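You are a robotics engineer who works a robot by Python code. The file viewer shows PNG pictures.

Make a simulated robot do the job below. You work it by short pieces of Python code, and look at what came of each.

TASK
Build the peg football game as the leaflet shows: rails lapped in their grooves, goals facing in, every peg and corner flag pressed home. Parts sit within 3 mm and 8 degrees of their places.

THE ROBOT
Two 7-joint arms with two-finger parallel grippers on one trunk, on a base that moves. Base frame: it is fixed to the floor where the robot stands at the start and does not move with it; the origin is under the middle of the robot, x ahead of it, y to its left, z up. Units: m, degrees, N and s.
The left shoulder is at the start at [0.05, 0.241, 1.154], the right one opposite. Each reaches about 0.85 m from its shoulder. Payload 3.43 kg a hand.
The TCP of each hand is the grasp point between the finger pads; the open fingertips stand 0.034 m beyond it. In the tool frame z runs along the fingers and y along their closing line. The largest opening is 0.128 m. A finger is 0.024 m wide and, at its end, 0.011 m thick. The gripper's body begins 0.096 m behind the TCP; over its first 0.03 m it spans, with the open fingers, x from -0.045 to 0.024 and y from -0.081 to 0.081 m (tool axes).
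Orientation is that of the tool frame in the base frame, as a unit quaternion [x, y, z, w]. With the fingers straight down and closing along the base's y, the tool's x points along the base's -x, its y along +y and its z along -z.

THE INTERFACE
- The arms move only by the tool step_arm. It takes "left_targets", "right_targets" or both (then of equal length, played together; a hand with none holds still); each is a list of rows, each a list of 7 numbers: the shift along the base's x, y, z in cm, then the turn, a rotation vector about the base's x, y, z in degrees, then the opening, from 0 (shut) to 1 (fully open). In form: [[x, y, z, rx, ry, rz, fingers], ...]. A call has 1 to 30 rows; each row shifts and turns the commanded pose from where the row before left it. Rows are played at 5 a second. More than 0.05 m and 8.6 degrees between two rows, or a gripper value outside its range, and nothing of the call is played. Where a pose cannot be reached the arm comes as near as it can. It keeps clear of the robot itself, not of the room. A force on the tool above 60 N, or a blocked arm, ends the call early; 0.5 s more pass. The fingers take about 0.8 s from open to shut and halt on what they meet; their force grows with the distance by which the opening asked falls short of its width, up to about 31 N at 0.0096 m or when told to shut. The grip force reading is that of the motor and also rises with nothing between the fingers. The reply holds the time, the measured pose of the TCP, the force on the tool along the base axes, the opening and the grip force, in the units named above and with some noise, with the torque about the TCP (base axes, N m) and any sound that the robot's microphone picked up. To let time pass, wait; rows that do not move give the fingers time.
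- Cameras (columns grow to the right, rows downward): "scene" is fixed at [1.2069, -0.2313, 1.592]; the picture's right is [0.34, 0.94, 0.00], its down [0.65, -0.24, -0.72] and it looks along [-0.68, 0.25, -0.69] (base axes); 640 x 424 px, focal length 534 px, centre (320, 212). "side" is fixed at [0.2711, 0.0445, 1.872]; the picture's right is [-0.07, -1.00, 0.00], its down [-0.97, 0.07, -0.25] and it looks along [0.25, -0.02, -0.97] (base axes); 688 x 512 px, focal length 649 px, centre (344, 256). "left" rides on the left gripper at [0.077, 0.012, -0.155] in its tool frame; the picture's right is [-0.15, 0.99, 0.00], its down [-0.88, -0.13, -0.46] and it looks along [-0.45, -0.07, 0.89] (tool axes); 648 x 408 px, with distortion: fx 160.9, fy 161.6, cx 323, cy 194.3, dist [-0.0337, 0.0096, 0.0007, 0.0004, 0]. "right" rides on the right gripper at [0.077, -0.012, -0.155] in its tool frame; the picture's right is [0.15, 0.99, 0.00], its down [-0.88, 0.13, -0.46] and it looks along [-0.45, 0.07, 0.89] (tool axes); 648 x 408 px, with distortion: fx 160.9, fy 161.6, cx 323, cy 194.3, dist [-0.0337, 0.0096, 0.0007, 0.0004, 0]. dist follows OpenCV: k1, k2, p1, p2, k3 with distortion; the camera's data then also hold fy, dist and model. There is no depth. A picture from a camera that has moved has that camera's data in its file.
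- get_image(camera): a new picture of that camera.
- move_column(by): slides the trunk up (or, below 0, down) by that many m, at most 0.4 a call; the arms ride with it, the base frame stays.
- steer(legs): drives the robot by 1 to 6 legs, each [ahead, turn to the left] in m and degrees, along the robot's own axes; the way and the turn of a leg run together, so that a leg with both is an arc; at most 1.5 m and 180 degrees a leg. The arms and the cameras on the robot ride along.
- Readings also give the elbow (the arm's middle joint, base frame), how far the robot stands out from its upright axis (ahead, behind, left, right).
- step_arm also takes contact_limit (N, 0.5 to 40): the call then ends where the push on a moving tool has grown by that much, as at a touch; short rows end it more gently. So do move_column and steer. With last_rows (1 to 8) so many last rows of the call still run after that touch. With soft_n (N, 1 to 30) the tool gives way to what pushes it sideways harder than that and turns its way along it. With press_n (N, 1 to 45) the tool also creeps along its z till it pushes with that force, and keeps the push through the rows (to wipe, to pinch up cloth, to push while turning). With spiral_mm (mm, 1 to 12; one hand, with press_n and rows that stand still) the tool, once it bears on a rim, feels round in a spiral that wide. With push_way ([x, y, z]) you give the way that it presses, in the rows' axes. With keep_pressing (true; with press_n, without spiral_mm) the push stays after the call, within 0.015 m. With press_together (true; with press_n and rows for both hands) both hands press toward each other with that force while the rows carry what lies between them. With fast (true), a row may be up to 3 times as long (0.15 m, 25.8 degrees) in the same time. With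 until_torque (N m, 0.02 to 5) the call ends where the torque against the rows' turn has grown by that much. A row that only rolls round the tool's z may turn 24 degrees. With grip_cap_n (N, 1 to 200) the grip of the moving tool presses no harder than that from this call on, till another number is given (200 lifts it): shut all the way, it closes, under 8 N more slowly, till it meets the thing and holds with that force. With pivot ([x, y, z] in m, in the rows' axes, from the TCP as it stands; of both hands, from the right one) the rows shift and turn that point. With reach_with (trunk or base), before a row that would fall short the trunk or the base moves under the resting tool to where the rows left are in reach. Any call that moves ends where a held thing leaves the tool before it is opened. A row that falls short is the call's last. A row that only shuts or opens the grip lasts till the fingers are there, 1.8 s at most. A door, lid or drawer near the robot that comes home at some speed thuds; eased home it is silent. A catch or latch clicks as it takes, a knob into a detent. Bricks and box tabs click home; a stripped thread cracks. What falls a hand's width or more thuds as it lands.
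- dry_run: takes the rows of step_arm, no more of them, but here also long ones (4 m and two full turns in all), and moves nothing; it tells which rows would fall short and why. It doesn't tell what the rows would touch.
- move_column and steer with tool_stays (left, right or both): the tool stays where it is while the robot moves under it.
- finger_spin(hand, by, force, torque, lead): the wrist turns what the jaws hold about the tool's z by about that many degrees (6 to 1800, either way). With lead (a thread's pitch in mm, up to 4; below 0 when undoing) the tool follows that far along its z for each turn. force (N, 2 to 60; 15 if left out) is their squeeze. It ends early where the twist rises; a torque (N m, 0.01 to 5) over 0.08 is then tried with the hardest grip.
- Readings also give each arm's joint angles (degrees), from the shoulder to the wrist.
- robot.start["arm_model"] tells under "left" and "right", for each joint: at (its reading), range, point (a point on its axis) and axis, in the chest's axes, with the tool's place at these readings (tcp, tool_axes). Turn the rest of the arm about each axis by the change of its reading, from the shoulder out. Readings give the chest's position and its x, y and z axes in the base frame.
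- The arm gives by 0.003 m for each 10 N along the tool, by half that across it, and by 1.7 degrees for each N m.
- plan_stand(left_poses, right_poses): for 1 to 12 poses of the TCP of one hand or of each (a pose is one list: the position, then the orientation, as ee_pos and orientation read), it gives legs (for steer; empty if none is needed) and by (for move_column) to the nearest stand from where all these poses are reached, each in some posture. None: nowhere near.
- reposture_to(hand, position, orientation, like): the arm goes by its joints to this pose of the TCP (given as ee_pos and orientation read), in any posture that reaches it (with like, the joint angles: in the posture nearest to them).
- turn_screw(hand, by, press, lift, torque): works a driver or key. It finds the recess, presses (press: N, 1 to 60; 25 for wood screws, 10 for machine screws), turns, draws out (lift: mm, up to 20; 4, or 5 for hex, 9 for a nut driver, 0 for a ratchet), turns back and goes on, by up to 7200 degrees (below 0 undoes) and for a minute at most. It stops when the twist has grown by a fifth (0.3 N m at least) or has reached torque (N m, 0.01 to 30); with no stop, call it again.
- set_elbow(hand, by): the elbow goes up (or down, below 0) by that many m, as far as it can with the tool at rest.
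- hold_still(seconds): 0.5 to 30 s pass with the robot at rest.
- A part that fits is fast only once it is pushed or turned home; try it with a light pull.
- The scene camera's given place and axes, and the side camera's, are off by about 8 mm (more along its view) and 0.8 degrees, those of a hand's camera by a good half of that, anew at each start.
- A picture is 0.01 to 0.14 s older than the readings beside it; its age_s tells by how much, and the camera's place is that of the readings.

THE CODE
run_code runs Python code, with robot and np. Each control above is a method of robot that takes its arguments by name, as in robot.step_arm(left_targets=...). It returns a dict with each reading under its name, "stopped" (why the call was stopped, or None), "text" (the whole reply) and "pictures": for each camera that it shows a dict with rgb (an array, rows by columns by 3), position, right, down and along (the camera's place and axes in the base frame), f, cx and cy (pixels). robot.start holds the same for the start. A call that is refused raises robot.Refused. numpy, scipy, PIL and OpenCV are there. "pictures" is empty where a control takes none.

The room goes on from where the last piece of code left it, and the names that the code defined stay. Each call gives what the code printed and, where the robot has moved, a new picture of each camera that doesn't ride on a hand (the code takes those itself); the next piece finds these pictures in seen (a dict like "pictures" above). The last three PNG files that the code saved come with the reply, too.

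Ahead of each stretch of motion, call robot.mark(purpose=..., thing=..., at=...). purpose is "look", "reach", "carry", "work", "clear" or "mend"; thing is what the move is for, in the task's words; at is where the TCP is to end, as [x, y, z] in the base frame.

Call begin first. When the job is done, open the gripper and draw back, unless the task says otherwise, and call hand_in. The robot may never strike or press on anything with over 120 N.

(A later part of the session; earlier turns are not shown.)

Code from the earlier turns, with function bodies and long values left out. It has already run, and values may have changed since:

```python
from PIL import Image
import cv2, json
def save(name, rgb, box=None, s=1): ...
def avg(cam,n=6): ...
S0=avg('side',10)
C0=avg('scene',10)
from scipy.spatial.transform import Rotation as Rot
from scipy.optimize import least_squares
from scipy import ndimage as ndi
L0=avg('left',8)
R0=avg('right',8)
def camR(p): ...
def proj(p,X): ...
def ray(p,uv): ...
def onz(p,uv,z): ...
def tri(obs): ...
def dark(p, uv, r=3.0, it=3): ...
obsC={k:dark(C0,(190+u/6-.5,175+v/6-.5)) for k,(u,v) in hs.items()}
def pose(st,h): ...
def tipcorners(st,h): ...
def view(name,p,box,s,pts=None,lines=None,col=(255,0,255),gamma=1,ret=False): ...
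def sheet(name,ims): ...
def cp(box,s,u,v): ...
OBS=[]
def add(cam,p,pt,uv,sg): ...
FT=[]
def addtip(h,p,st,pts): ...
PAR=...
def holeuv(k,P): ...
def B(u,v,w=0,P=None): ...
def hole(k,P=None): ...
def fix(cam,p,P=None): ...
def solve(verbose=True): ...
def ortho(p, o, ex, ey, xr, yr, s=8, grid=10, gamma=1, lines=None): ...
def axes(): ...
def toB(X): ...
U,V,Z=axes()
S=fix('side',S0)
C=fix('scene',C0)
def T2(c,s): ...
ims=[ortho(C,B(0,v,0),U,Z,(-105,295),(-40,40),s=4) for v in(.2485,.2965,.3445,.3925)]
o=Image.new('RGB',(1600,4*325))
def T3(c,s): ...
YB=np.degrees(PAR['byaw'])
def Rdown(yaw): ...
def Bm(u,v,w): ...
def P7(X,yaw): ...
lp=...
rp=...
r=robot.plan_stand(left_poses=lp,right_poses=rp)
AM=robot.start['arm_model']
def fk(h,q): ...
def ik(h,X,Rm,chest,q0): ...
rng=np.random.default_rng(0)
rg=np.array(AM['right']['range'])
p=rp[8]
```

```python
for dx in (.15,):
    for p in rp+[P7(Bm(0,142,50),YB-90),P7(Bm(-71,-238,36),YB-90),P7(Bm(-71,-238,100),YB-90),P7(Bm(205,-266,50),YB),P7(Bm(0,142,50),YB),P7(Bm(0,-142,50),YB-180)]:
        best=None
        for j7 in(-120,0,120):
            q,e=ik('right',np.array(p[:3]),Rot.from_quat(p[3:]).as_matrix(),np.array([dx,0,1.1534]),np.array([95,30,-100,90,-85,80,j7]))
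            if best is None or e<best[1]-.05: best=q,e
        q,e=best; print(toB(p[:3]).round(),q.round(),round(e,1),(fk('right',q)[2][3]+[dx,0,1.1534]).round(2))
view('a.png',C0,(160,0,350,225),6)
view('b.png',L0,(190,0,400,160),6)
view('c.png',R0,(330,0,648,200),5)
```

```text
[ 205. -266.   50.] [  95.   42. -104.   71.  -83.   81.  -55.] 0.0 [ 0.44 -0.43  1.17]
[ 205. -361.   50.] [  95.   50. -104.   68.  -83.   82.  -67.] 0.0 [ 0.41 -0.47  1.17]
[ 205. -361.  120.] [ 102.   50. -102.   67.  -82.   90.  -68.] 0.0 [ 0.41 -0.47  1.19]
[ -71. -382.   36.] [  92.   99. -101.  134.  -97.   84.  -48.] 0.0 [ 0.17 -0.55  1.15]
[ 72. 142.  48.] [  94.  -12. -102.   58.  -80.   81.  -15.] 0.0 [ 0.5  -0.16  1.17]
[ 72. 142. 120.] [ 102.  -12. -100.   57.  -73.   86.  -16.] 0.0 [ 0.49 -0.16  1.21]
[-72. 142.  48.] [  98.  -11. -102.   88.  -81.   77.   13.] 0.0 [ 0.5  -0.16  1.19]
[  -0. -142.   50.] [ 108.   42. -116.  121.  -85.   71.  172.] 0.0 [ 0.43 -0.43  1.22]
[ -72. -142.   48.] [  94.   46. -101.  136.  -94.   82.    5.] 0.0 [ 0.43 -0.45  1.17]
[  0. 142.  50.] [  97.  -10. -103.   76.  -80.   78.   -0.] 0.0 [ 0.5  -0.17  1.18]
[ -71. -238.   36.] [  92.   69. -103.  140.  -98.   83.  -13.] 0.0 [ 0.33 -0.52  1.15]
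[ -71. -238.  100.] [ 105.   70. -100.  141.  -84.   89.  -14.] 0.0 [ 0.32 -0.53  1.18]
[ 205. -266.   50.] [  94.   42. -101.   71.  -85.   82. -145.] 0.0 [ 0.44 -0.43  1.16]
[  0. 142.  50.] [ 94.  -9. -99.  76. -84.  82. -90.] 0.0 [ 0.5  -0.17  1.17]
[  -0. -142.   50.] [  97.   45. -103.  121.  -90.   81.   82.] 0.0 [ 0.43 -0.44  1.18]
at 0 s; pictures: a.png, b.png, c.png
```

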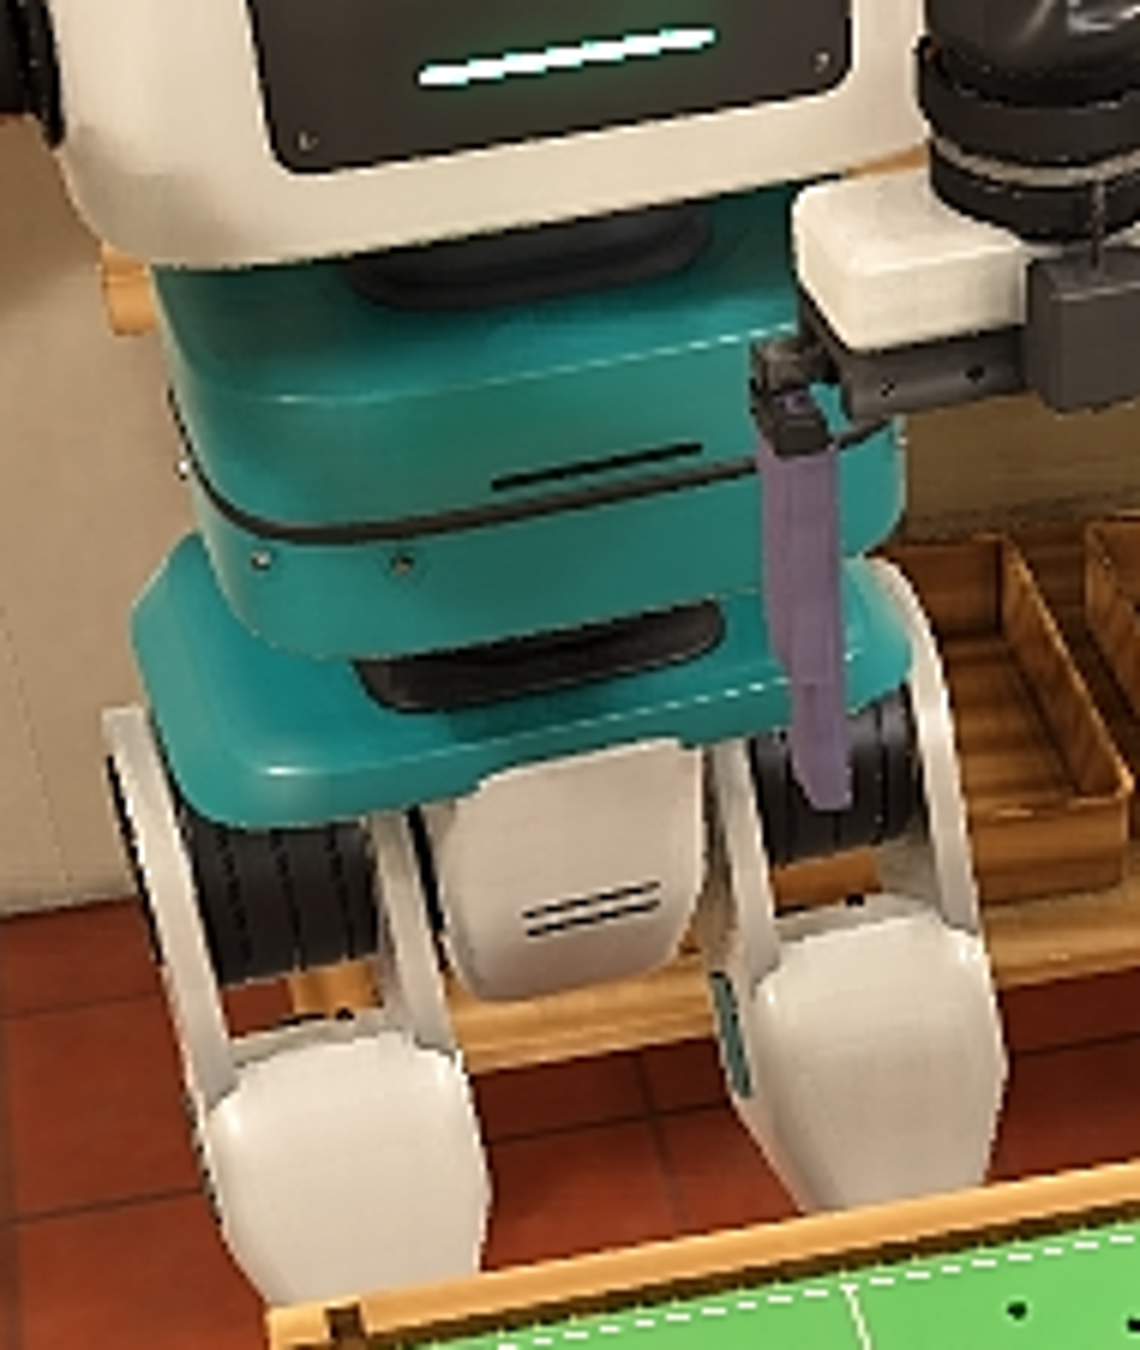

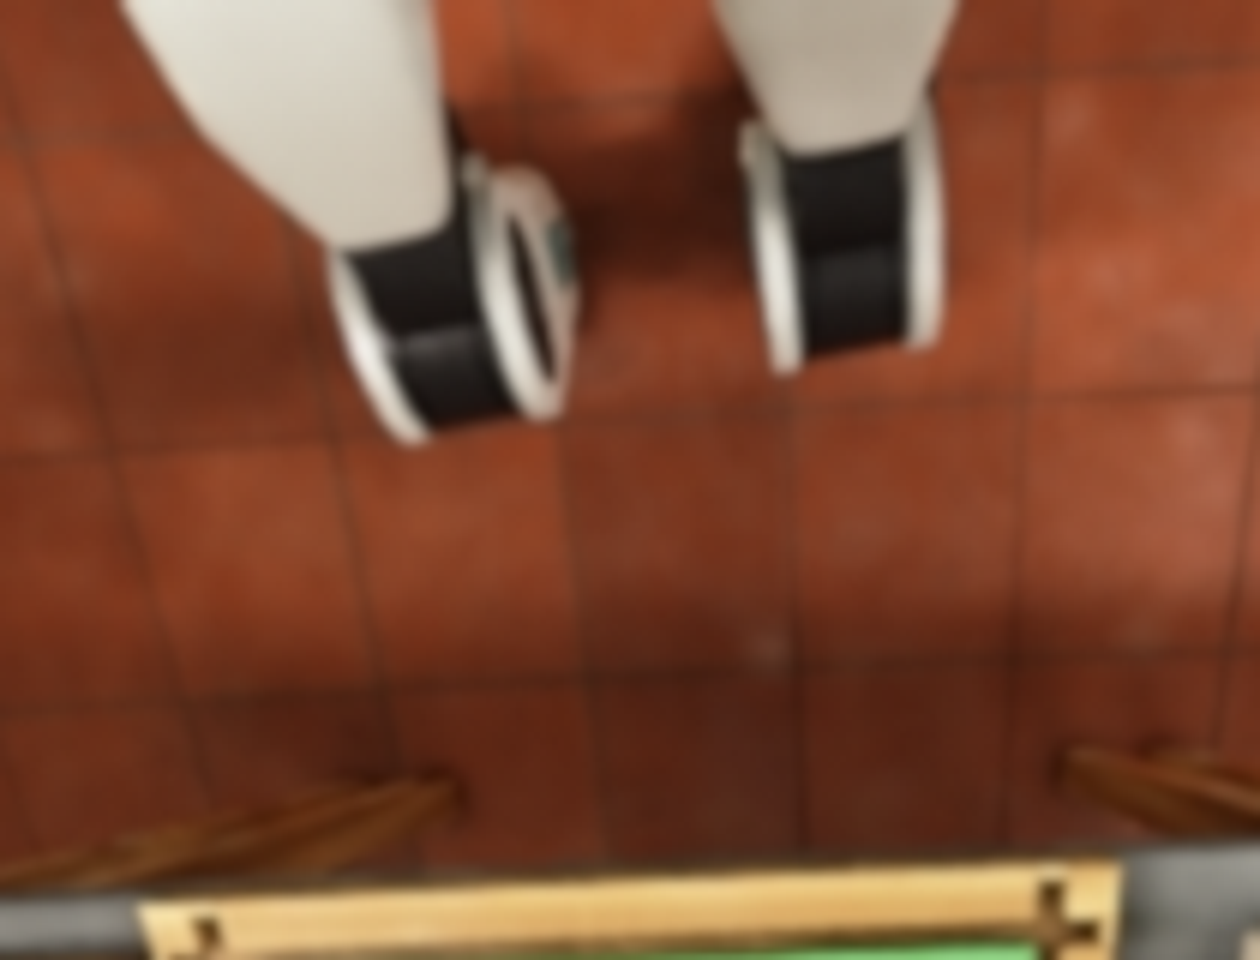

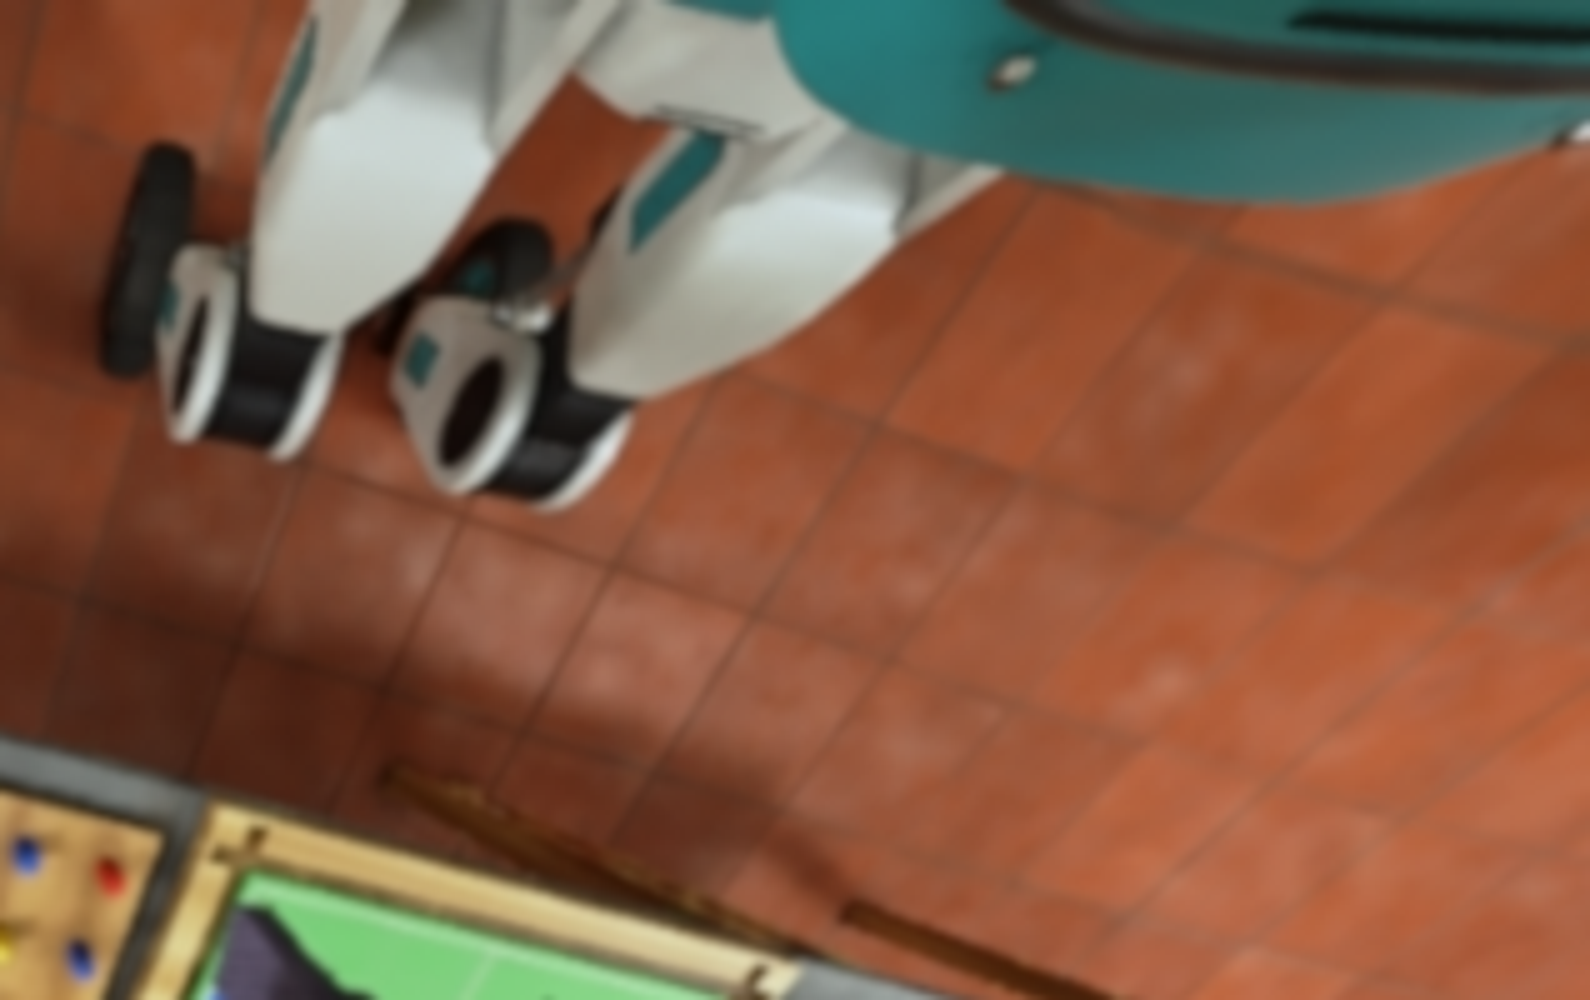

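```python
ST={}
def upd(r):
    for k,v in r.items():
        if k not in('pictures','text'): ST[k]=v
    return r
upd(robot.start)
OPEN={'left':1.,'right':1.}; YAW={'left':0.,'right':0.}
def yaw_of(h):
    Rm=pose(ST,h)[1]; y=np.degrees(np.arctan2(-Rm[0,1],Rm[1,1])); y+=360*round((YAW[h]-y)/360); YAW[h]=y; return y
def show(r,h):
    p,Rm=pose(r,h); yb=np.degrees(PAR['byaw']); U,V,Z=axes(); F=np.array(r[h+'_wrist_force'])
    print(h,'t',r['time_s'],'B',toB(p).round(1),'yaw',round(yaw_of(h)-yb,2),'tilt',np.degrees([Rm[:,2]@U,Rm[:,2]@V]).round(2),'F',np.array([F@U,F@V,F[2]]).round(1),'T',r[h+'_wrist_torque'],'open',r[h+'_opening'],'grip',r[h+'_finger_force'],'stop',r['stopped'])
    for l in r['text'].split('\n'):
        if not any(l.startswith(k) for k in('time_s','left_','right_','trunk','robot x','stands','chest')): print('   >',l)
def path(h,wps,vmax=.04,v0=.008,v1=.004,acc=.012,start=None):
    """wps: (pos, yaw(board-relative), opening in m or None, blend m). Returns rows."""
    yb=np.degrees(PAR['byaw']); p0,R0_=pose(ST,h); y0=yaw_of(h)
    if start is not None: p0=np.array(start)
    N=[np.r_[p0,y0]]+[np.r_[w[0],w[1]+yb] for w in wps]; ops=[]; o=OPEN[h]
    for w in wps: o=o if w[2] is None else w[2]/.128; ops.append(o)
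    D=[N[0]];O=[ops[0]]; cur=N[0]
    for i in range(1,len(N)):
        b=wps[i-1][3] if i<len(N)-1 else 0
        if b>0:
            l1=np.linalg.norm((N[i]-N[i-1])[:3]); l2=np.linalg.norm((N[i+1]-N[i])[:3]); b1,b2=(b,b) if np.isscalar(b) else b
            A=N[i]+(N[i-1]-N[i])*min(b1/max(l1,1e-6),.5 if i>1 else .95); Cc=N[i]+(N[i+1]-N[i])*min(b2/max(l2,1e-6),.5 if i<len(N)-2 else .95)
        else: A=Cc=N[i]
        for t in np.linspace(0,1,200)[1:]: D.append(cur+(A-cur)*t); O.append(ops[i-1])
        if b>0:
            for t in np.linspace(0,1,100)[1:]: D.append((1-t)**2*A+2*t*(1-t)*N[i]+t*t*Cc); O.append(ops[i-1] if t<.5 else ops[i])
        cur=Cc
    D=np.array(D); ds=np.linalg.norm(np.diff(D[:,:3],axis=0),axis=1); dy=np.abs(np.diff(D[:,3])); s=np.r_[0,np.cumsum(ds)]; sm=(s[1:]+s[:-1])/2
    v=np.minimum(vmax,np.minimum(np.sqrt(v0**2+2*acc*sm),np.sqrt(v1**2+2*acc*.7*(s[-1]-sm))))
    T=np.r_[0,np.cumsum(np.maximum(ds/v,dy/8.1)+1e-9)]; n=max(1,int(np.ceil(T[-1]))); ts=np.linspace(0,T[-1],n+1)[1:]
    Q=np.array([np.interp(ts,T,D[:,j]) for j in range(4)]).T; Oq=[O[min(len(O)-1,np.searchsorted(T,t))] for t in ts]
    tilt=Rot.from_matrix(R0_@Rdown(y0).T).as_rotvec(); rows=[]; pp,Rp=p0,R0_
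    for i,q in enumerate(Q):
        Rn=Rot.from_rotvec(tilt*max(0,1-(i+1)/min(n,4))).as_matrix()@Rdown(q[3])
        rows.append([*map(float,(q[:3]-pp)*100),*map(float,np.degrees(Rot.from_matrix(Rn@Rp.T).as_rotvec())),float(Oq[i])]); pp,Rp=q[:3],Rn
    return rows,Q
def play(h,rows,quiet=False,**kw):
    for i in range(0,len(rows),30):
        ch=rows[i:i+30]; r=upd(robot.step_arm(**{h+'_targets':ch},**kw)); OPEN[h]=ch[-1][6]
        if not r['stopped']: YAW[h]+=sum(c[5] for c in ch)
        if r['stopped']: break
    if not quiet or r['stopped']: show(r,h)
    else: yaw_of(h)
    return r
def go(h,wps,dry=True,pk={},**kw):
    rows,Q=path(h,wps,**pk)
    if dry:
        t=robot.dry_run(**{h+'_targets':rows[:30]})['text']; print(len(rows),'rows; dry:',t[:300])
    return rows
def mark(pu,th,X): robot.mark(purpose=pu,thing=th,at=[round(float(x),4) for x in X])
mark('reach','first long white rail',Bm(95,253.3,39.5))
r=upd(robot.steer(legs=[[0.145,-5]])); print(r['text'])
rows=go('left',[(Bm(85,230,150),0,.032,.05),(Bm(95,253.3,80),0,.032,0)])
print(np.array(rows).round(2))
```

```text
time_s: 1.6
left_ee_pos: [0.584, 0.0174, 1.0648]
left_orientation: [0.043, 0.999, 0.001, 0.0]
left_wrist_force: [0.4, -0.5, 0.0]
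left_wrist_torque: [0.0, 0.03, 0.01]
left_opening: 0.1278
left_finger_force: 0.0
left_joint angles: [111.5, 22.0, -90.7, 92.7, -69.8, 96.3, -108.2]
left_elbow: [0.4942, 0.3022, 1.2619]
right_ee_pos: [0.4965, -0.3722, 1.109]
right_orientation: [0.043, 0.999, -0.001, 0.0]
right_wrist_force: [0.5, 0.0, -0.6]
right_wrist_torque: [-0.04, 0.0, 0.04]
right_opening: 0.128
right_finger_force: 0.1
right_joint angles: [-13.6, 129.8, 27.3, 107.1, -50.6, 86.9, -149.6]
right_elbow: [0.2189, -0.4874, 1.3502]
trunk travel left (down, up): [-0.325, 0.076]
robot x, y, heading: [0.142, -0.0082, -4.9]
stands out: [0.481, 0.28, 0.395, 0.548]
chest position: [0.1439, -0.0066, 1.154]
chest axes: [[0.9962, -0.0868, -0.0003], [0.0868, 0.9962, 0.0001], [0.0003, -0.0001, 1.0]]
10 rows; dry: every row is in reach
[[ 0.43  1.21 -0.49 -0.03  0.   -0.08  0.25]
 [ 0.79  2.23 -0.91 -0.03  0.   -0.15  0.25]
 [ 1.13  3.21 -1.31 -0.03  0.   -0.22  0.25]
 [ 1.22  3.47 -1.42 -0.03  0.   -0.24  0.25]
 [ 1.22  3.47 -1.42  0.    0.   -0.24  0.25]
 [ 1.16  3.15 -1.93  0.    0.   -0.2   0.25]
 [ 0.81  1.94 -2.46  0.    0.   -0.09  0.25]
 [ 0.47  0.93 -2.19  0.    0.   -0.02  0.25]
 [ 0.27  0.48 -1.52  0.    0.    0.    0.25]
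 [ 0.13  0.24 -0.75  0.    0.    0.    0.25]]
at 2 s; pictures: scene, side
```

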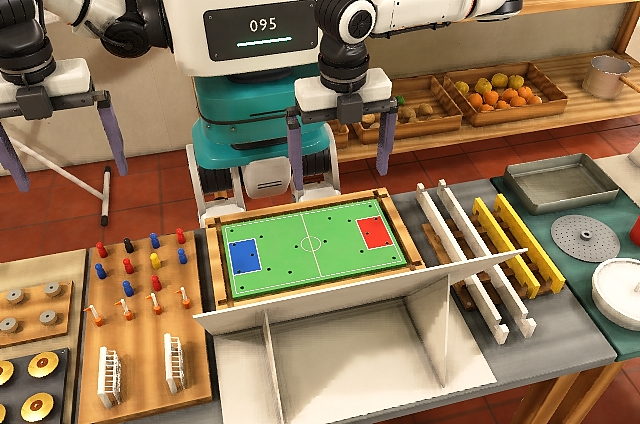

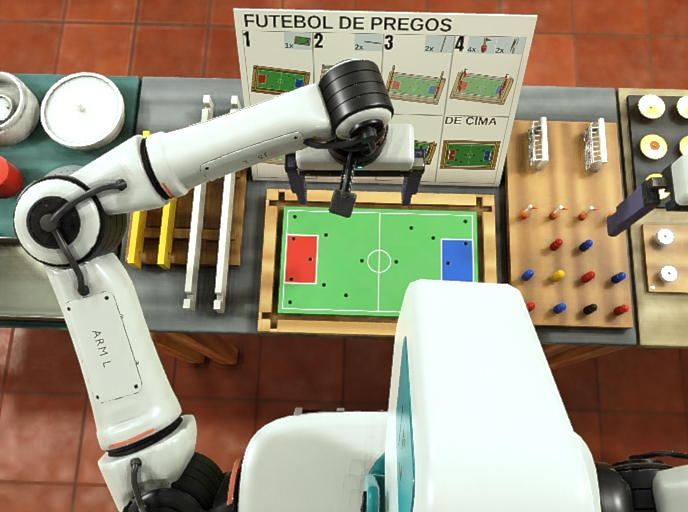

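```python
def finddot(p,X,rad=.003,thr=1.5,guess=None):
    """dark hole near the projected place; returns pixel or None"""
    uv=proj(p,X)[0] if guess is None else guess; H,W=p['rgb'].shape[:2]
    if not(12<uv[0]<W-12 and 12<uv[1]<H-12): return None
    ring=proj(p,[X+rad*np.array([np.cos(a),np.sin(a),0]) for a in np.linspace(0,6.28,12)]); rr=np.linalg.norm(ring-proj(p,X)[0],axis=1).max()
    r=rr+1.6
    q=dark(p,uv,r,5)
    if q is None or np.linalg.norm(q-uv)>thr: return None
    a=np.asarray(p['rgb'],float); ang=np.linspace(0,6.28,16,endpoint=False)
    smp=np.array([ndi.map_coordinates(a[...,c],[q[1]+(r+.5)*np.sin(ang),q[0]+(r+.5)*np.cos(ang)],order=1) for c in range(3)]).T
    m=smp.max(1); c0=ndi.map_coordinates(a.max(2),[[q[1]],[q[0]]],order=1)[0]
    if m.min()<.82*np.median(m) or c0>.8*np.median(m) or np.median(m)<80: return None
    return q
def addholes(cam,p,skip=(),thr=2.0,sg=.2):
    f=fix(cam,p); out={}
    for k in obsC:
        if k in skip: continue
        q=finddot(f,hole(k),thr=thr)
        if q is not None: add(cam,p,k,q,sg if k[0]!='g' else sg*2); out[k]=(q-proj(f,hole(k))[0]).round(1)
    print(cam,out)
L1=avg('left',5);R1=avg('right',5);S1=avg('side',6)
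addholes('left',L1);addholes('right',R1);addholes('side',S1,sg=.15)
sd=solve()
allh=lambda:np.array([hole(k) for k in obsC])
view('a.png',fix('left',L1),(180,80,440,250),6,allh())
view('b.png',fix('right',R1),(240,80,520,260),5,allh())
```

```text
left {'cRN': array([-0.2, -1.2]), 'cRF': array([-0.2, -0.7]), 'cLN': array([ 0.6, -1.1]), 'cLF': array([ 0.4, -0.5]), 'gRN': array([-0.1, -0.9]), 'gRF': array([-0.4, -1. ]), 'gLN': array([ 0.6, -0.8]), 'gLF': array([ 0.5, -0.8]), 'kR': array([ 0.1, -1. ]), 'kL': array([ 0.3, -0.8]), 'dRN': array([-0. , -1.2]), 'dRF': array([ 0.1, -0.7]), 'dLN': array([ 0.4, -1.1]), 'dLF': array([ 0.3, -0.4]), 'mR': array([ 0.3, -0.9]), 'mL': array([ 0.1, -0.9]), 'fR': array([-0.1, -0.7]), 'fL': array([ 0.3, -1. ])}
right {'cRN': array([-1.2,  0.7]), 'cLN': array([-1.3,  0.2]), 'gRN': array([-1.2,  0.6]), 'gRF': array([-1. ,  0.2]), 'gLN': array([-0.9,  0.4]), 'gLF': array([-0.6, -0.1]), 'kR': array([-0.5,  0.6]), 'dRN': array([-0.9,  0.5]), 'dRF': array([-1. ,  0.6]), 'dLN': array([-1. ,  0.1]), 'dLF': array([-0.9,  0.2]), 'mR': array([-0.8,  0.5]), 'mL': array([-1. ,  0.3]), 'fR': array([-0.7,  0.4]), 'fL': array([-1.2,  0.3])}
side {'cRF': array([0.1, 0. ]), 'cLN': array([ 0.2, -0.1]), 'cLF': array([ 0.4, -0. ]), 'gRF': array([0.1, 0.3]), 'gLN': array([ 0.2, -0.2]), 'gLF': array([0.3, 0.1]), 'kR': array([ 0., -0.]), 'kL': array([ 0.1, -0.1]), 'dRF': array([ 0. , -0.1]), 'dLN': array([0.1, 0.1]), 'dLF': array([ 0.2, -0.2]), 'mR': array([-0. ,  0.1]), 'mL': array([ 0.2, -0. ]), 'fR': array([-0. , -0.1]), 'fL': array([ 0.1, -0.1])}
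cost 101.45591169944304 349
{'bx': (0.5382, 0.0005), 'by': (-0.0212, 0.0004), 'bz': (0.841, 0.0007), 'byaw': (-0.1076, 0.0011), 'a': (0.072, 0.0001), 'b': (0.1413, 0.0002), 'g': (0.0344, 0.0001), 'h': (0.1414, 0.0002), 'k': (0.1122, 0.0002), 'd1': (0.042, 0.0001), 'd2': (0.0882, 0.0001), 'm': (0.028, 0.0001), 'f1': (0.0581, 0.0001), 'f2': (0.0521, 0.0001), 'tw': (-0.0004, 0.0002), 'tz': (-0.0011, 0.0011), 'to': (0.0005, 0.0004)}
scene [-10.6695  -7.6942  11.4211] [-0.321  -0.1097  0.2983]
side [-4.0899 -7.5213  8.714 ] [ 0.3578 -0.3065  0.4085]
left [3.0376 0.2423 6.1135] [ 0.1906 -0.7527 -0.3868]
right [-6.1466  0.1597 -2.9113] [ 0.1514 -0.0299 -0.0476]
   left dRN [-1.  -1.6]
   scene tip [-1.7 -0.2]
   scene tip [0.7 0.1]
   scene tip [ 0.9 -0.3]
   side tip [ 0.7 -0. ]
   side tip [ 1.1 -0.2]
   side tip [-1.3 -0.3]
   right Hr1 [0.3 1.2]
   right Hb1 [0.1 1.5]
   right Hk [-0.   1.2]
   right Hb2 [0.  0.8]
   right Hr3 [-0.1  1.1]
   right Hr4 [0.2 0.9]
   right own [-1.2 -0.1]
at 2 s; pictures: a.png, b.png
```

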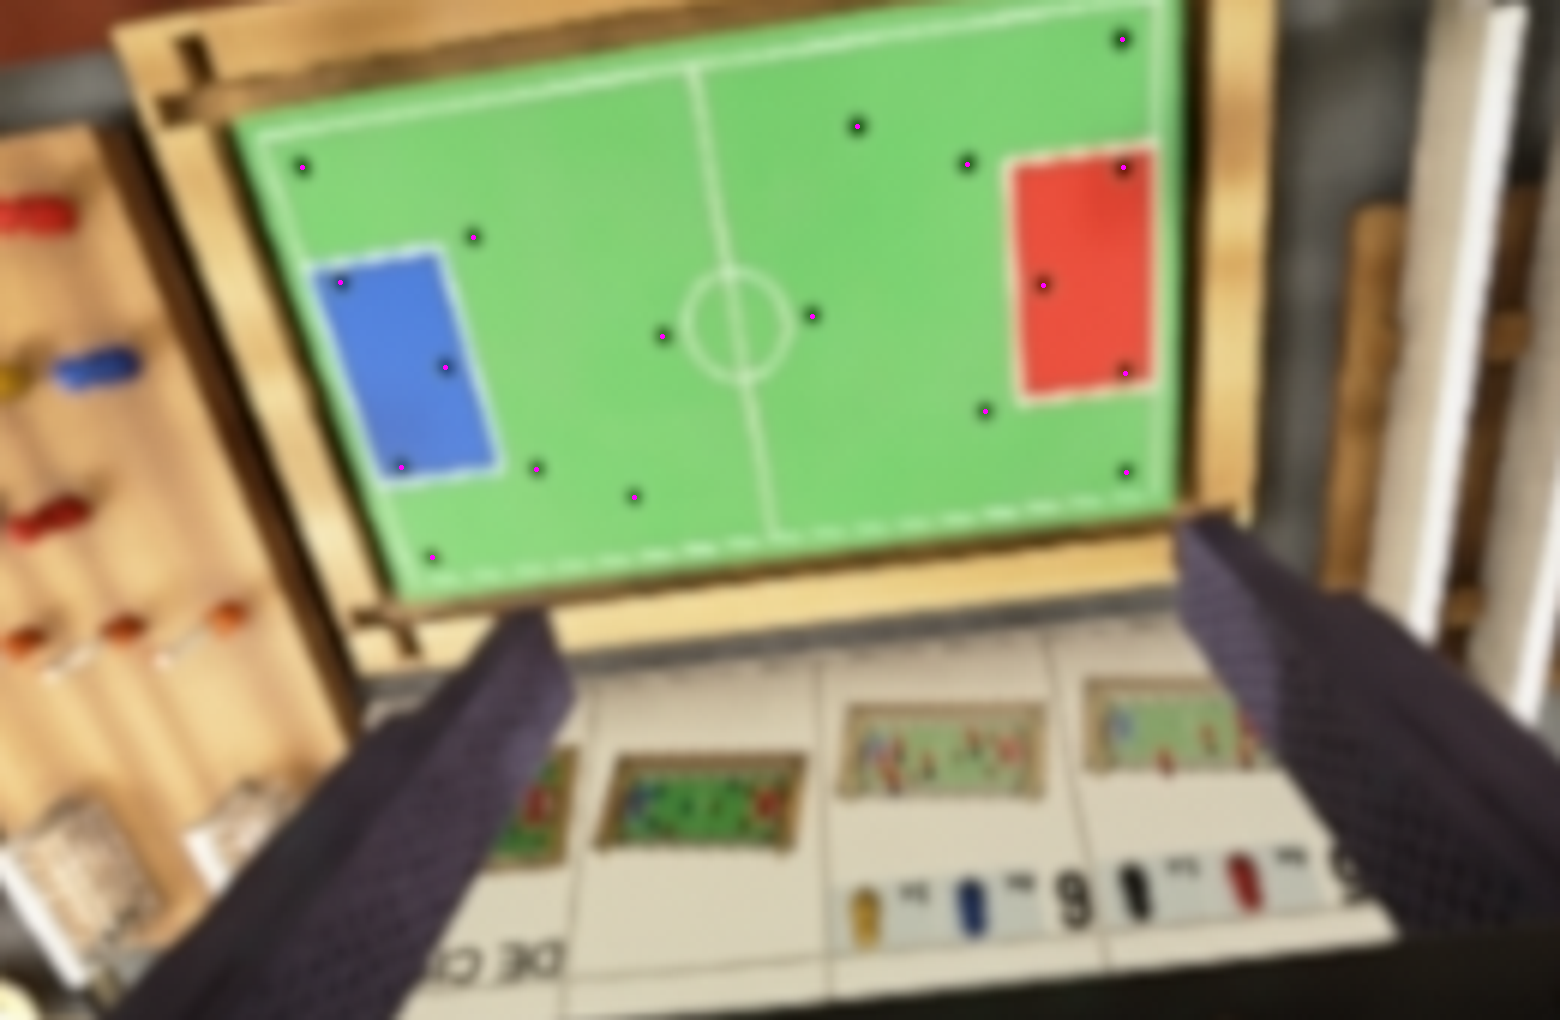

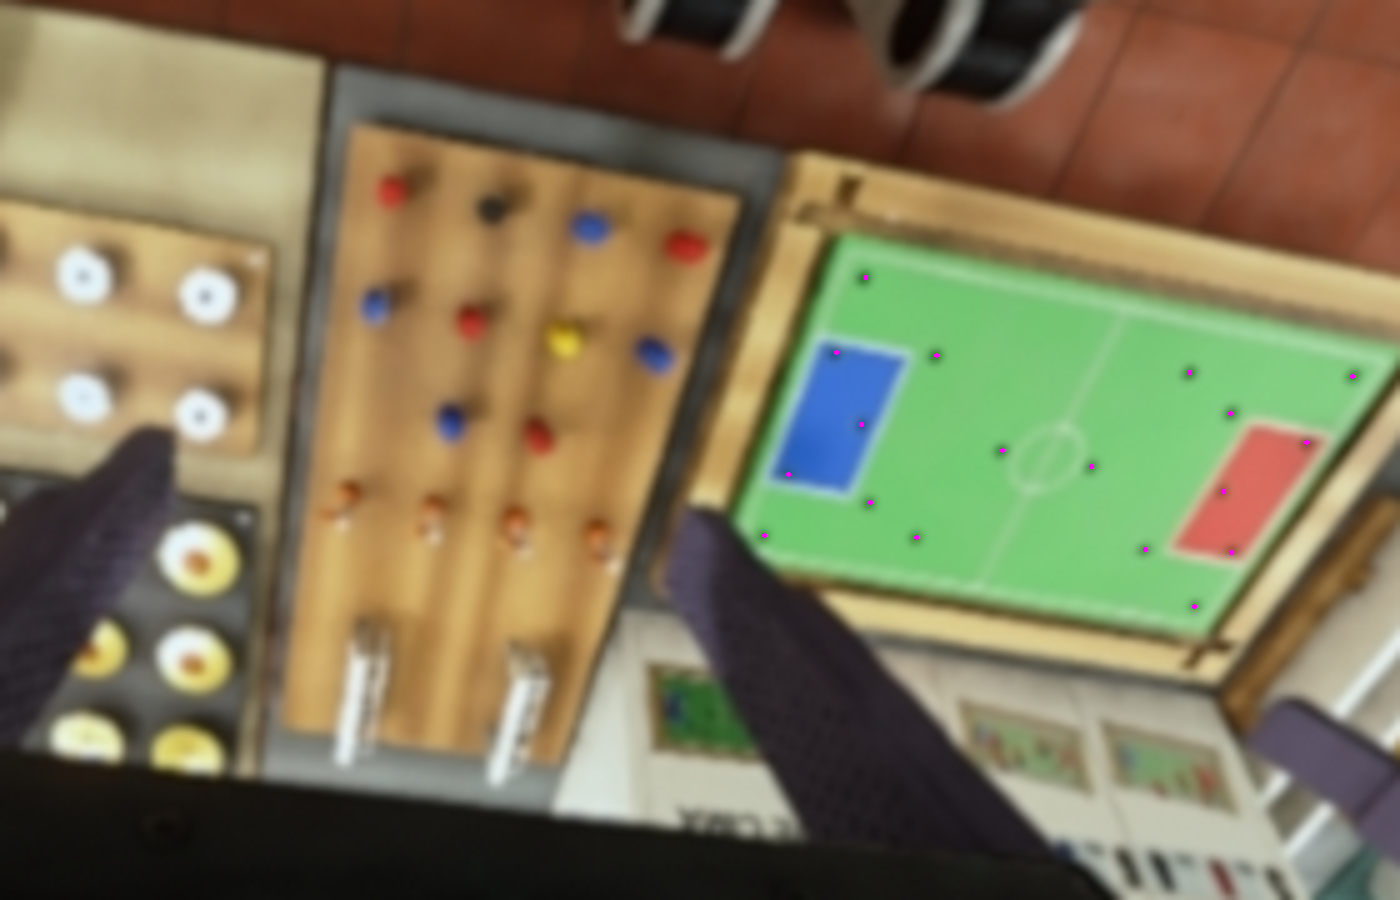

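```python
OBS[:]=[o for o in OBS if not(o[0]=='right' and isinstance(o[2],str) and o[2][0]=='H') and not(o[1] is L0 and isinstance(o[2],str) and o[2]=='dRN')]
VIEW={}
def solve(verbose=True,sp_=.0003,sr_=.07):
    keys=list(PAR); views={}
    for o in OBS: views.setdefault(id(o[1]),[o[0],o[1],[]])[2].append(o)
    hv=[i for i,v in views.items() if v[0] in('left','right')]
    for i in hv: VIEW.setdefault(i,np.zeros(6))
    for v in views.values():
        v.append(np.array([o[3] for o in v[2]])); v.append(np.array([o[4] for o in v[2]])[:,None]); v[1]['R0']=v[1].get('R0',camR(v[1]))
    n=len(keys)
    def fx(c,p,P,e=0):
        d=np.array([P[c+str(i)] for i in range(6)])+e; q=dict(p); q['position']=np.asarray(p['position'])+p['R0']@d[:3]; q['R']=p['R0']@cv2.Rodrigues(d[3:])[0]; return q
    def res(x,det=False):
        P=dict(zip(keys,x[:n])); E=dict(zip(hv,x[n:].reshape(-1,6))); out=[]; D=[]; H={k:hole(k,P) for k in obsC}
        for i,(c,p,os_,uv,sg) in views.items():
            X=np.array([(H[o[2]] if o[2] in H else [P[o[2]+a] for a in 'xyz']) if isinstance(o[2],str) else o[2] for o in os_])
            e=proj(fx(c,p,P,E.get(i,0)),X)-uv; out.append((e/sg).ravel())
            if det: D+=[(c,i,o[2] if isinstance(o[2],str) else 'tip',ee) for o,ee in zip(os_,e)]
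        for h,p,(pp,Rm),o,sy,sx,uv in FT:
            X=pp+Rm@np.array([sx*(.012+P['tw']),sy*(o/2+P['to']),.034+P['tz']]); e=proj(fx(h,p,P),X)[0]-uv; out.append(e/.4); D.append((h,id(p),'own',e))
        out.append([P['tw']/.0007,P['to']/.001,P['tz']/.001])
        for c,sp,sr in(('scene',.007,.7),('side',.007,.7),('left',.004,.45),('right',.004,.45)):
            out.append([P[c+'0']/sp,P[c+'1']/sp,P[c+'2']/sp/1.5]+[P[c+str(i)]/np.radians(sr) for i in(3,4,5)])
        for f in 'HF':
            hz=np.array([P[k] for k in keys if k[0]==f and k[-1]=='z']); out.append((hz-hz.mean())/.0003)
        out.append((x[n:].reshape(-1,6)/np.r_[[sp_]*3,[np.radians(sr_)]*3]).ravel())
        for fn in EXTRA: out.append(fn(P))
        return D if det else np.concatenate(out)
    s=least_squares(res,np.r_[[PAR[k] for k in keys],np.concatenate([VIEW[i] for i in hv])],x_scale=.01,loss='soft_l1',f_scale=2,max_nfev=15); PAR.update(dict(zip(keys,s.x[:n]))); VIEW.update(dict(zip(hv,s.x[n:].reshape(-1,6))))
    sd=dict(zip(keys,np.sqrt(np.diag(np.linalg.pinv(s.jac.T@s.jac)))))
    if verbose:
        print('cost',round(s.cost),len(s.fun),{k:(round(PAR[k],4),round(sd[k],4)) for k in keys[:4]},{k:round(PAR[k]*1e3,1) for k in keys[4:17]})
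        for c in('scene','side','left','right'): print(c,(np.array([PAR[c+str(i)] for i in range(3)])*1e3).round(1),np.degrees([PAR[c+str(i)] for i in(3,4,5)]).round(2))
        print([(c,n_,e.round(1)) for c,i,n_,e in res(s.x,True) if np.abs(e).max()>.8 and n_!='tip'])
    return sd
EXTRA=[]
import time; t=time.time(); sd=solve(); print(time.time()-t)
U,V,Z=axes()
ortho(fix('side',S1),B(0,0,.0225),-V,U,(-415,-235),(-105,295),s=3).save('b.png')
rows=go('left',[(Bm(85,230,150),0,.032,.05),(Bm(95,253.3,80),0,.032,0)])
r=play('left',rows)
L2=avg('left',4); addholes('left',L2)
f=fix('left',L2)
def railbox(c,ax,Lh,w0=-11.5,w1=22.5,t=5):
    u,v=c; d=[(-Lh,-t),(Lh,-t),(Lh,t),(-Lh,t),(-Lh,-t)]
    out=[]
    for w in(w1,w0):
        pts=[]
        for (a0,b0),(a1,b1) in zip(d[:-1],d[1:]):
            for s_ in np.linspace(0,1,15):
                a,b=a0+(a1-a0)*s_,b0+(b1-b0)*s_; pts.append(Bm(u+a,v+b,w) if ax=='u' else Bm(u+b,v+a,w))
        out.append(np.array(pts))
    return out
view('a.png',f,(180,0,460,240),5,allh(),[railbox((95,v),'u',Lh)[0] for v,Lh in((253.3,185),(301.3,185),(349.3,115),(397.3,115))])
```

```text
cost 45 351 {'bx': (0.5389, 0.0005), 'by': (-0.021, 0.0004), 'bz': (0.8412, 0.0007), 'byaw': (-0.1065, 0.0014)} {'a': 72.2, 'b': 141.5, 'g': 34.5, 'h': 141.5, 'k': 112.3, 'd1': 42.1, 'd2': 88.3, 'm': 28.0, 'f1': 58.2, 'f2': 52.2, 'tw': -0.3, 'tz': -0.4, 'to': 0.8}
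scene [-9.6 -7.3  9.9] [-0.31 -0.14  0.27]
side [-4.1 -5.5  7.6] [ 0.51 -0.32  0.32]
left [ 2.3 -0.8  4.4] [-0.09 -0.55 -0.35]
right [-6.3 -1.  -2. ] [-0.04 -0.04  0.02]
[]
1.1318509578704834
10 rows; dry: every row is in reach
left t 4.1 B [ 95.6 251.7  79.4] yaw 0.14 tilt [ 0.13 -0.22] F [-0.4  0.6 -0.4] T [-0.01, 0.0, -0.02] open 0.032 grip 0.1 stop None
   > left joints allow a turn about the tool's z of: [30.0, -310.0]
left {'cRF': array([0.4, 0.3]), 'cLN': array([0.4, 0. ]), 'cLF': array([0.4, 0.1]), 'gRF': array([0.2, 0.3]), 'gLN': array([0.3, 0.3]), 'gLF': array([ 0.1, -0.2]), 'kR': array([0.3, 0.4]), 'kL': array([ 0.3, -0.1]), 'dRN': array([0.7, 0.4]), 'dRF': array([0.4, 0.3]), 'dLN': array([0.4, 0. ]), 'dLF': array([0.3, 0.1]), 'mR': array([0.4, 0.3]), 'mL': array([0.5, 0.2]), 'fR': array([0.4, 0.2]), 'fL': array([0.5, 0.3])}
at 4 s; pictures: scene, side, b.png, a.png
```

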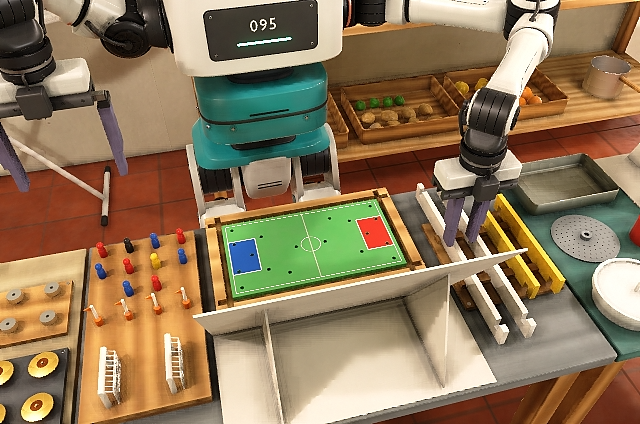

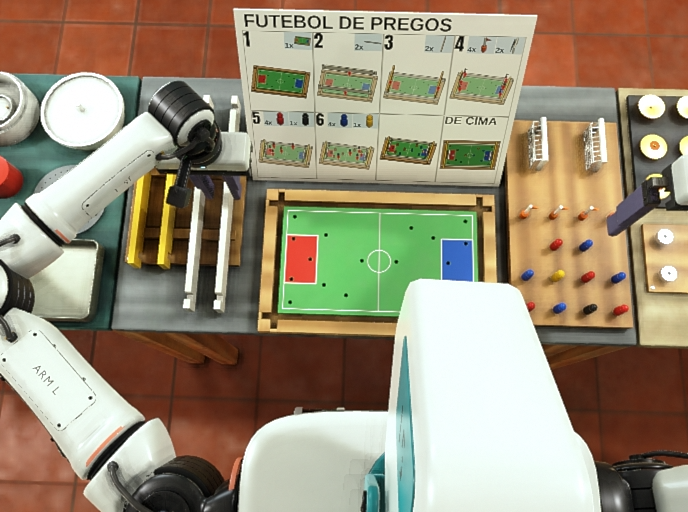

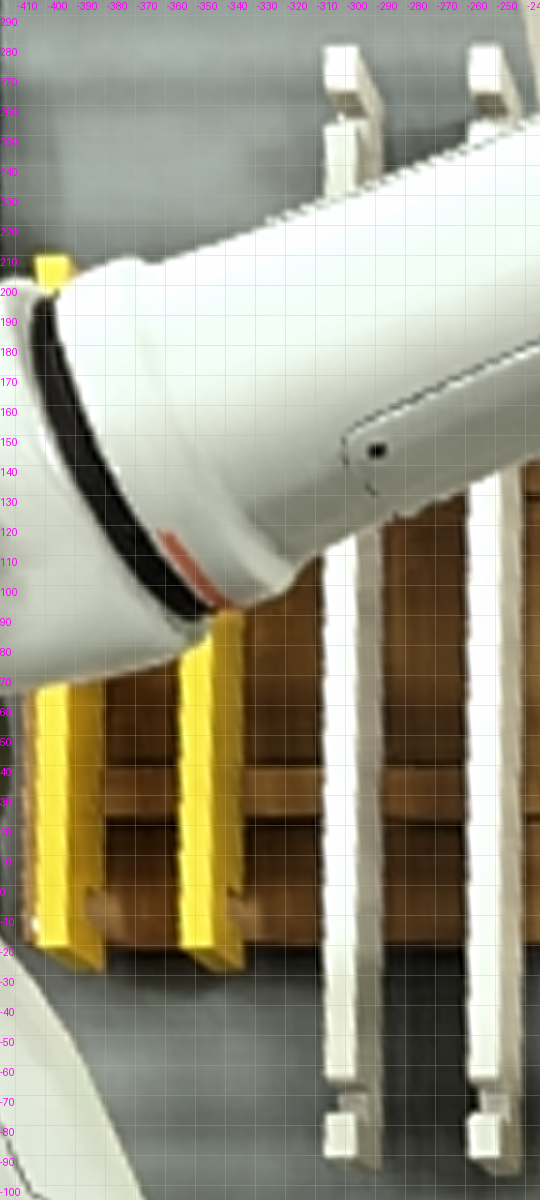

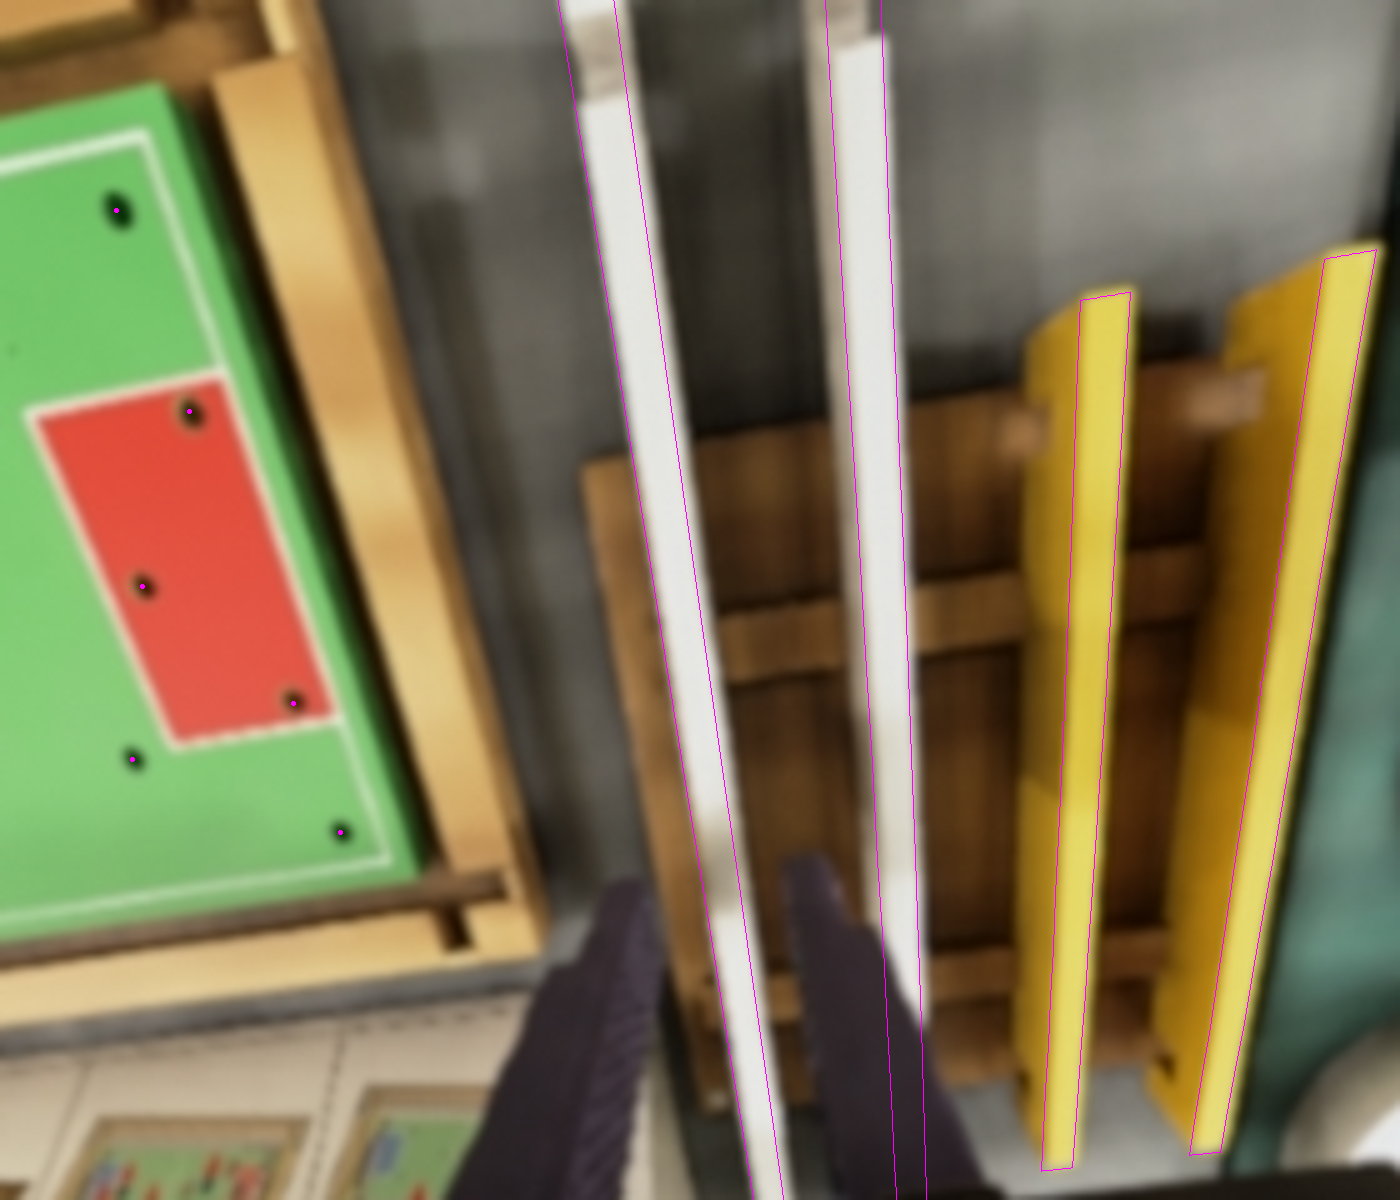

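```python
MOUNT={}
for h,p in(('left',L0),('right',R0)):
    pp,Rm=pose(robot.start,h); MOUNT[h]=(Rm.T@(p['position']-pp),Rm.T@camR(p)); print(MOUNT[h][0])
def tcp_from(h,p):
    Rm=camR(p)@MOUNT[h][1].T; return p['position']-Rm@MOUNT[h][0],Rm
for h,p in(('left',L1),('right',R1),('left',L2)): print(tcp_from(h,p)[0],Rot.from_matrix(tcp_from(h,p)[1]).as_quat())
print(ST['left_ee_pos'],ST['left_orientation'],ST['right_ee_pos'])
S2=avg('side',6);C2=avg('scene',6)
sd=solve(); U,V,Z=axes()
def prof(p,w,axis,fixed,rng_,ch=None):
    # profile along u (axis 'u') or v at height w, averaged over `fixed` range
    t=np.arange(rng_[0],rng_[1],.1); out=0
    for f_ in np.linspace(fixed[0],fixed[1],25):
        X=np.array([Bm(a,f_,w) if axis=='u' else Bm(f_,a,w) for a in(t[0],t[-1])]); X=X[0]+(X[1]-X[0])*np.linspace(0,1,len(t))[:,None]
        uv=proj(p,X); out=out+np.array([ndi.map_coordinates(np.asarray(p['rgb'][...,c],float),[uv[:,1],uv[:,0]],order=1) for c in range(3)]).T
    return t,out/25
def edge(p,w,axis,fixed,at,half=4,ch=1):
    t,a=prof(p,w,axis,fixed,(at-half,at+half)); g=np.abs(np.gradient(ndi.gaussian_filter1d(a[:,ch],4))); g=np.clip(g-.4*g.max(),0,None); return round((g*t).sum()/g.sum(),2)
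for nm,p in(('side',fix('side',S2)),('scene',fix('scene',C2))):
    for v in(253.3,301.3):
        print(nm,v,[edge(p,22.5,'u',(v-1,v+3),a) for a in(-90,-75,-65,255,265,280)])
for nm,p in(('side',fix('side',S0)),('scene',fix('scene',C0)),('left',fix('left',L2))):
    for v in(349.3,397.3): print(nm,v,[edge(p,22.5,'u',(v-1,v+3),a) for a in(-20,210)])
    for v in (253.3,301.3,349.3,397.3): print('   sides',[[edge(p,22.5,'v',f_,a,ch=2 if v<310 else 1) for a in(v-5,v+5)] for f_ in((0,30),(190,208))])
```

```text
[ 0.0779  0.0112 -0.1563]
[ 0.0772 -0.0082 -0.1557]
[0.5828 0.0178 1.0643] [0.0436 0.999  0.0007 0.0015]
[ 0.4947 -0.3751  1.1079] [ 0.0446  0.999  -0.0005  0.0016]
[0.6597 0.2208 0.9191] [ 0.0521  0.9986 -0.0023  0.0021]
[0.6607, 0.2191, 0.9206] [0.052, 0.999, -0.002, 0.001] [0.4968, -0.3723, 1.1091]
cost 47 389 {'bx': (0.5389, 0.0004), 'by': (-0.0208, 0.0003), 'bz': (0.841, 0.0006), 'byaw': (-0.1061, 0.0012)} {'a': 72.2, 'b': 141.5, 'g': 34.4, 'h': 141.6, 'k': 112.4, 'd1': 42.1, 'd2': 88.4, 'm': 28.0, 'f1': 58.2, 'f2': 52.2, 'tw': -0.3, 'tz': -0.5, 'to': 0.8}
scene [-9.2 -7.5  9.6] [-0.32 -0.16  0.25]
side [-3.9 -5.8  7.1] [ 0.48 -0.35  0.3 ]
left [ 2.1 -0.6  4.3] [-0.03 -0.51 -0.31]
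right [-6.4 -0.9 -2. ] [-0.03 -0.03  0.  ]
[]
side 253.3 [-90.85, -76.33, -64.48, 254.95, 264.28, 279.97]
side 301.3 [-90.66, -76.12, -65.15, 252.33, 266.12, 279.83]
scene 253.3 [-90.68, -73.29, -63.08, 256.0, 266.71, 281.19]
scene 301.3 [-90.85, -74.77, -65.33, 256.19, 266.74, 282.76]
side 349.3 [-20.82, 209.83]
side 397.3 [-20.56, 209.83]
   sides [[248.34, 259.09], [248.36, 259.1]]
   sides [[296.37, 307.24], [296.41, 306.84]]
   sides [[344.75, 355.25], [344.57, 354.86]]
   sides [[392.88, 402.83], [392.71, 403.1]]
scene 349.3 [-19.36, 210.6]
scene 397.3 [-19.31, 212.11]
   sides [[248.23, 258.76], [248.63, 258.97]]
   sides [[296.33, 306.84], [296.87, 307.14]]
   sides [[344.7, 354.79], [345.11, 355.31]]
   sides [[392.83, 403.13], [393.24, 403.44]]
left 349.3 [-20.66, 209.52]
left 397.3 [-20.99, 209.61]
   sides [[248.57, 260.16], [248.44, 260.3]]
   sides [[295.87, 307.51], [293.39, 308.52]]
   sides [[345.23, 355.56], [345.53, 355.7]]
   sides [[393.2, 403.69], [393.2, 404.04]]
at 4 s; pictures: none, as the robot has not moved
```

```python
NOM={'left':np.array([.077,.012,-.155]),'right':np.array([.077,-.012,-.155])}
def tcpn(h,p):
    Rm=camR(p)@MOUNT[h][1].T; return p['position']-Rm@NOM[h]
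print('start',tcpn('left',L0),robot.start['left_ee_pos'],tcpn('right',R0),robot.start['right_ee_pos'])
print('1',tcpn('left',L1),tcpn('right',R1)); print('2',tcpn('left',L2))
print({i:(v[:3]*1e3).round(2).tolist()+np.degrees(v[3:]).round(2).tolist() for i,v in VIEW.items()})
for i in range(3):
    r=upd(robot.hold_still(seconds=.5))
    l=robot.get_image(camera='left')['pictures']['left']; q=robot.get_image(camera='right')['pictures']['right']
    print(r['left_ee_pos'],tcpn('left',l),r['left_orientation'],l['along'],'|',r['right_ee_pos'],tcpn('right',q),q['along'],r['chest position'],r['robot x, y, heading'])
```

```text
start [0.4359 0.0615 1.0661] [0.4368, 0.0623, 1.0648] [ 0.3808 -0.3314  1.109 ] [0.381, -0.3352, 1.1083]
1 [0.5818 0.017  1.0655] [ 0.4949 -0.3713  1.1085]
2 [0.6587 0.2201 0.9204]
{140570875898560: [-0.02, -0.17, -0.1, 0.06, -0.01, 0.01], 140570875890880: [-0.01, 0.06, 0.02, -0.03, -0.02, 0.01], 140571187388160: [-0.06, 0.21, 0.11, -0.08, -0.01, -0.05], 140570873765504: [0.28, -0.05, -0.06, 0.02, 0.09, -0.01], 140571187386752: [-0.07, 0.0, 0.01, 0.01, -0.03, 0.04]}
[0.6608, 0.2194, 0.9205] [0.6589 0.2204 0.9204] [0.052, 0.999, -0.002, 0.001] [ 0.4431 -0.118  -0.8886] | [0.4968, -0.3722, 1.1091] [ 0.4951 -0.3714  1.1088] [ 0.4563  0.0274 -0.8894] [0.1442, -0.0065, 1.154] [0.1425, -0.0082, -4.9]
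[0.6608, 0.2194, 0.9206] [0.6589 0.2204 0.9205] [0.052, 0.999, -0.003, 0.001] [ 0.4431 -0.118  -0.8886] | [0.4968, -0.3722, 1.1091] [ 0.4951 -0.3714  1.1088] [ 0.4563  0.0274 -0.8894] [0.1442, -0.0065, 1.154] [0.1425, -0.0082, -4.9]
[0.6608, 0.2193, 0.9206] [0.6589 0.2204 0.9205] [0.052, 0.999, -0.002, 0.001] [ 0.4432 -0.118  -0.8886] | [0.4968, -0.3722, 1.1091] [ 0.4951 -0.3714  1.1088] [ 0.4564  0.0275 -0.8894] [0.1442, -0.0065, 1.154] [0.1425, -0.0082, -4.9]
at 6 s; pictures: scene, side
```

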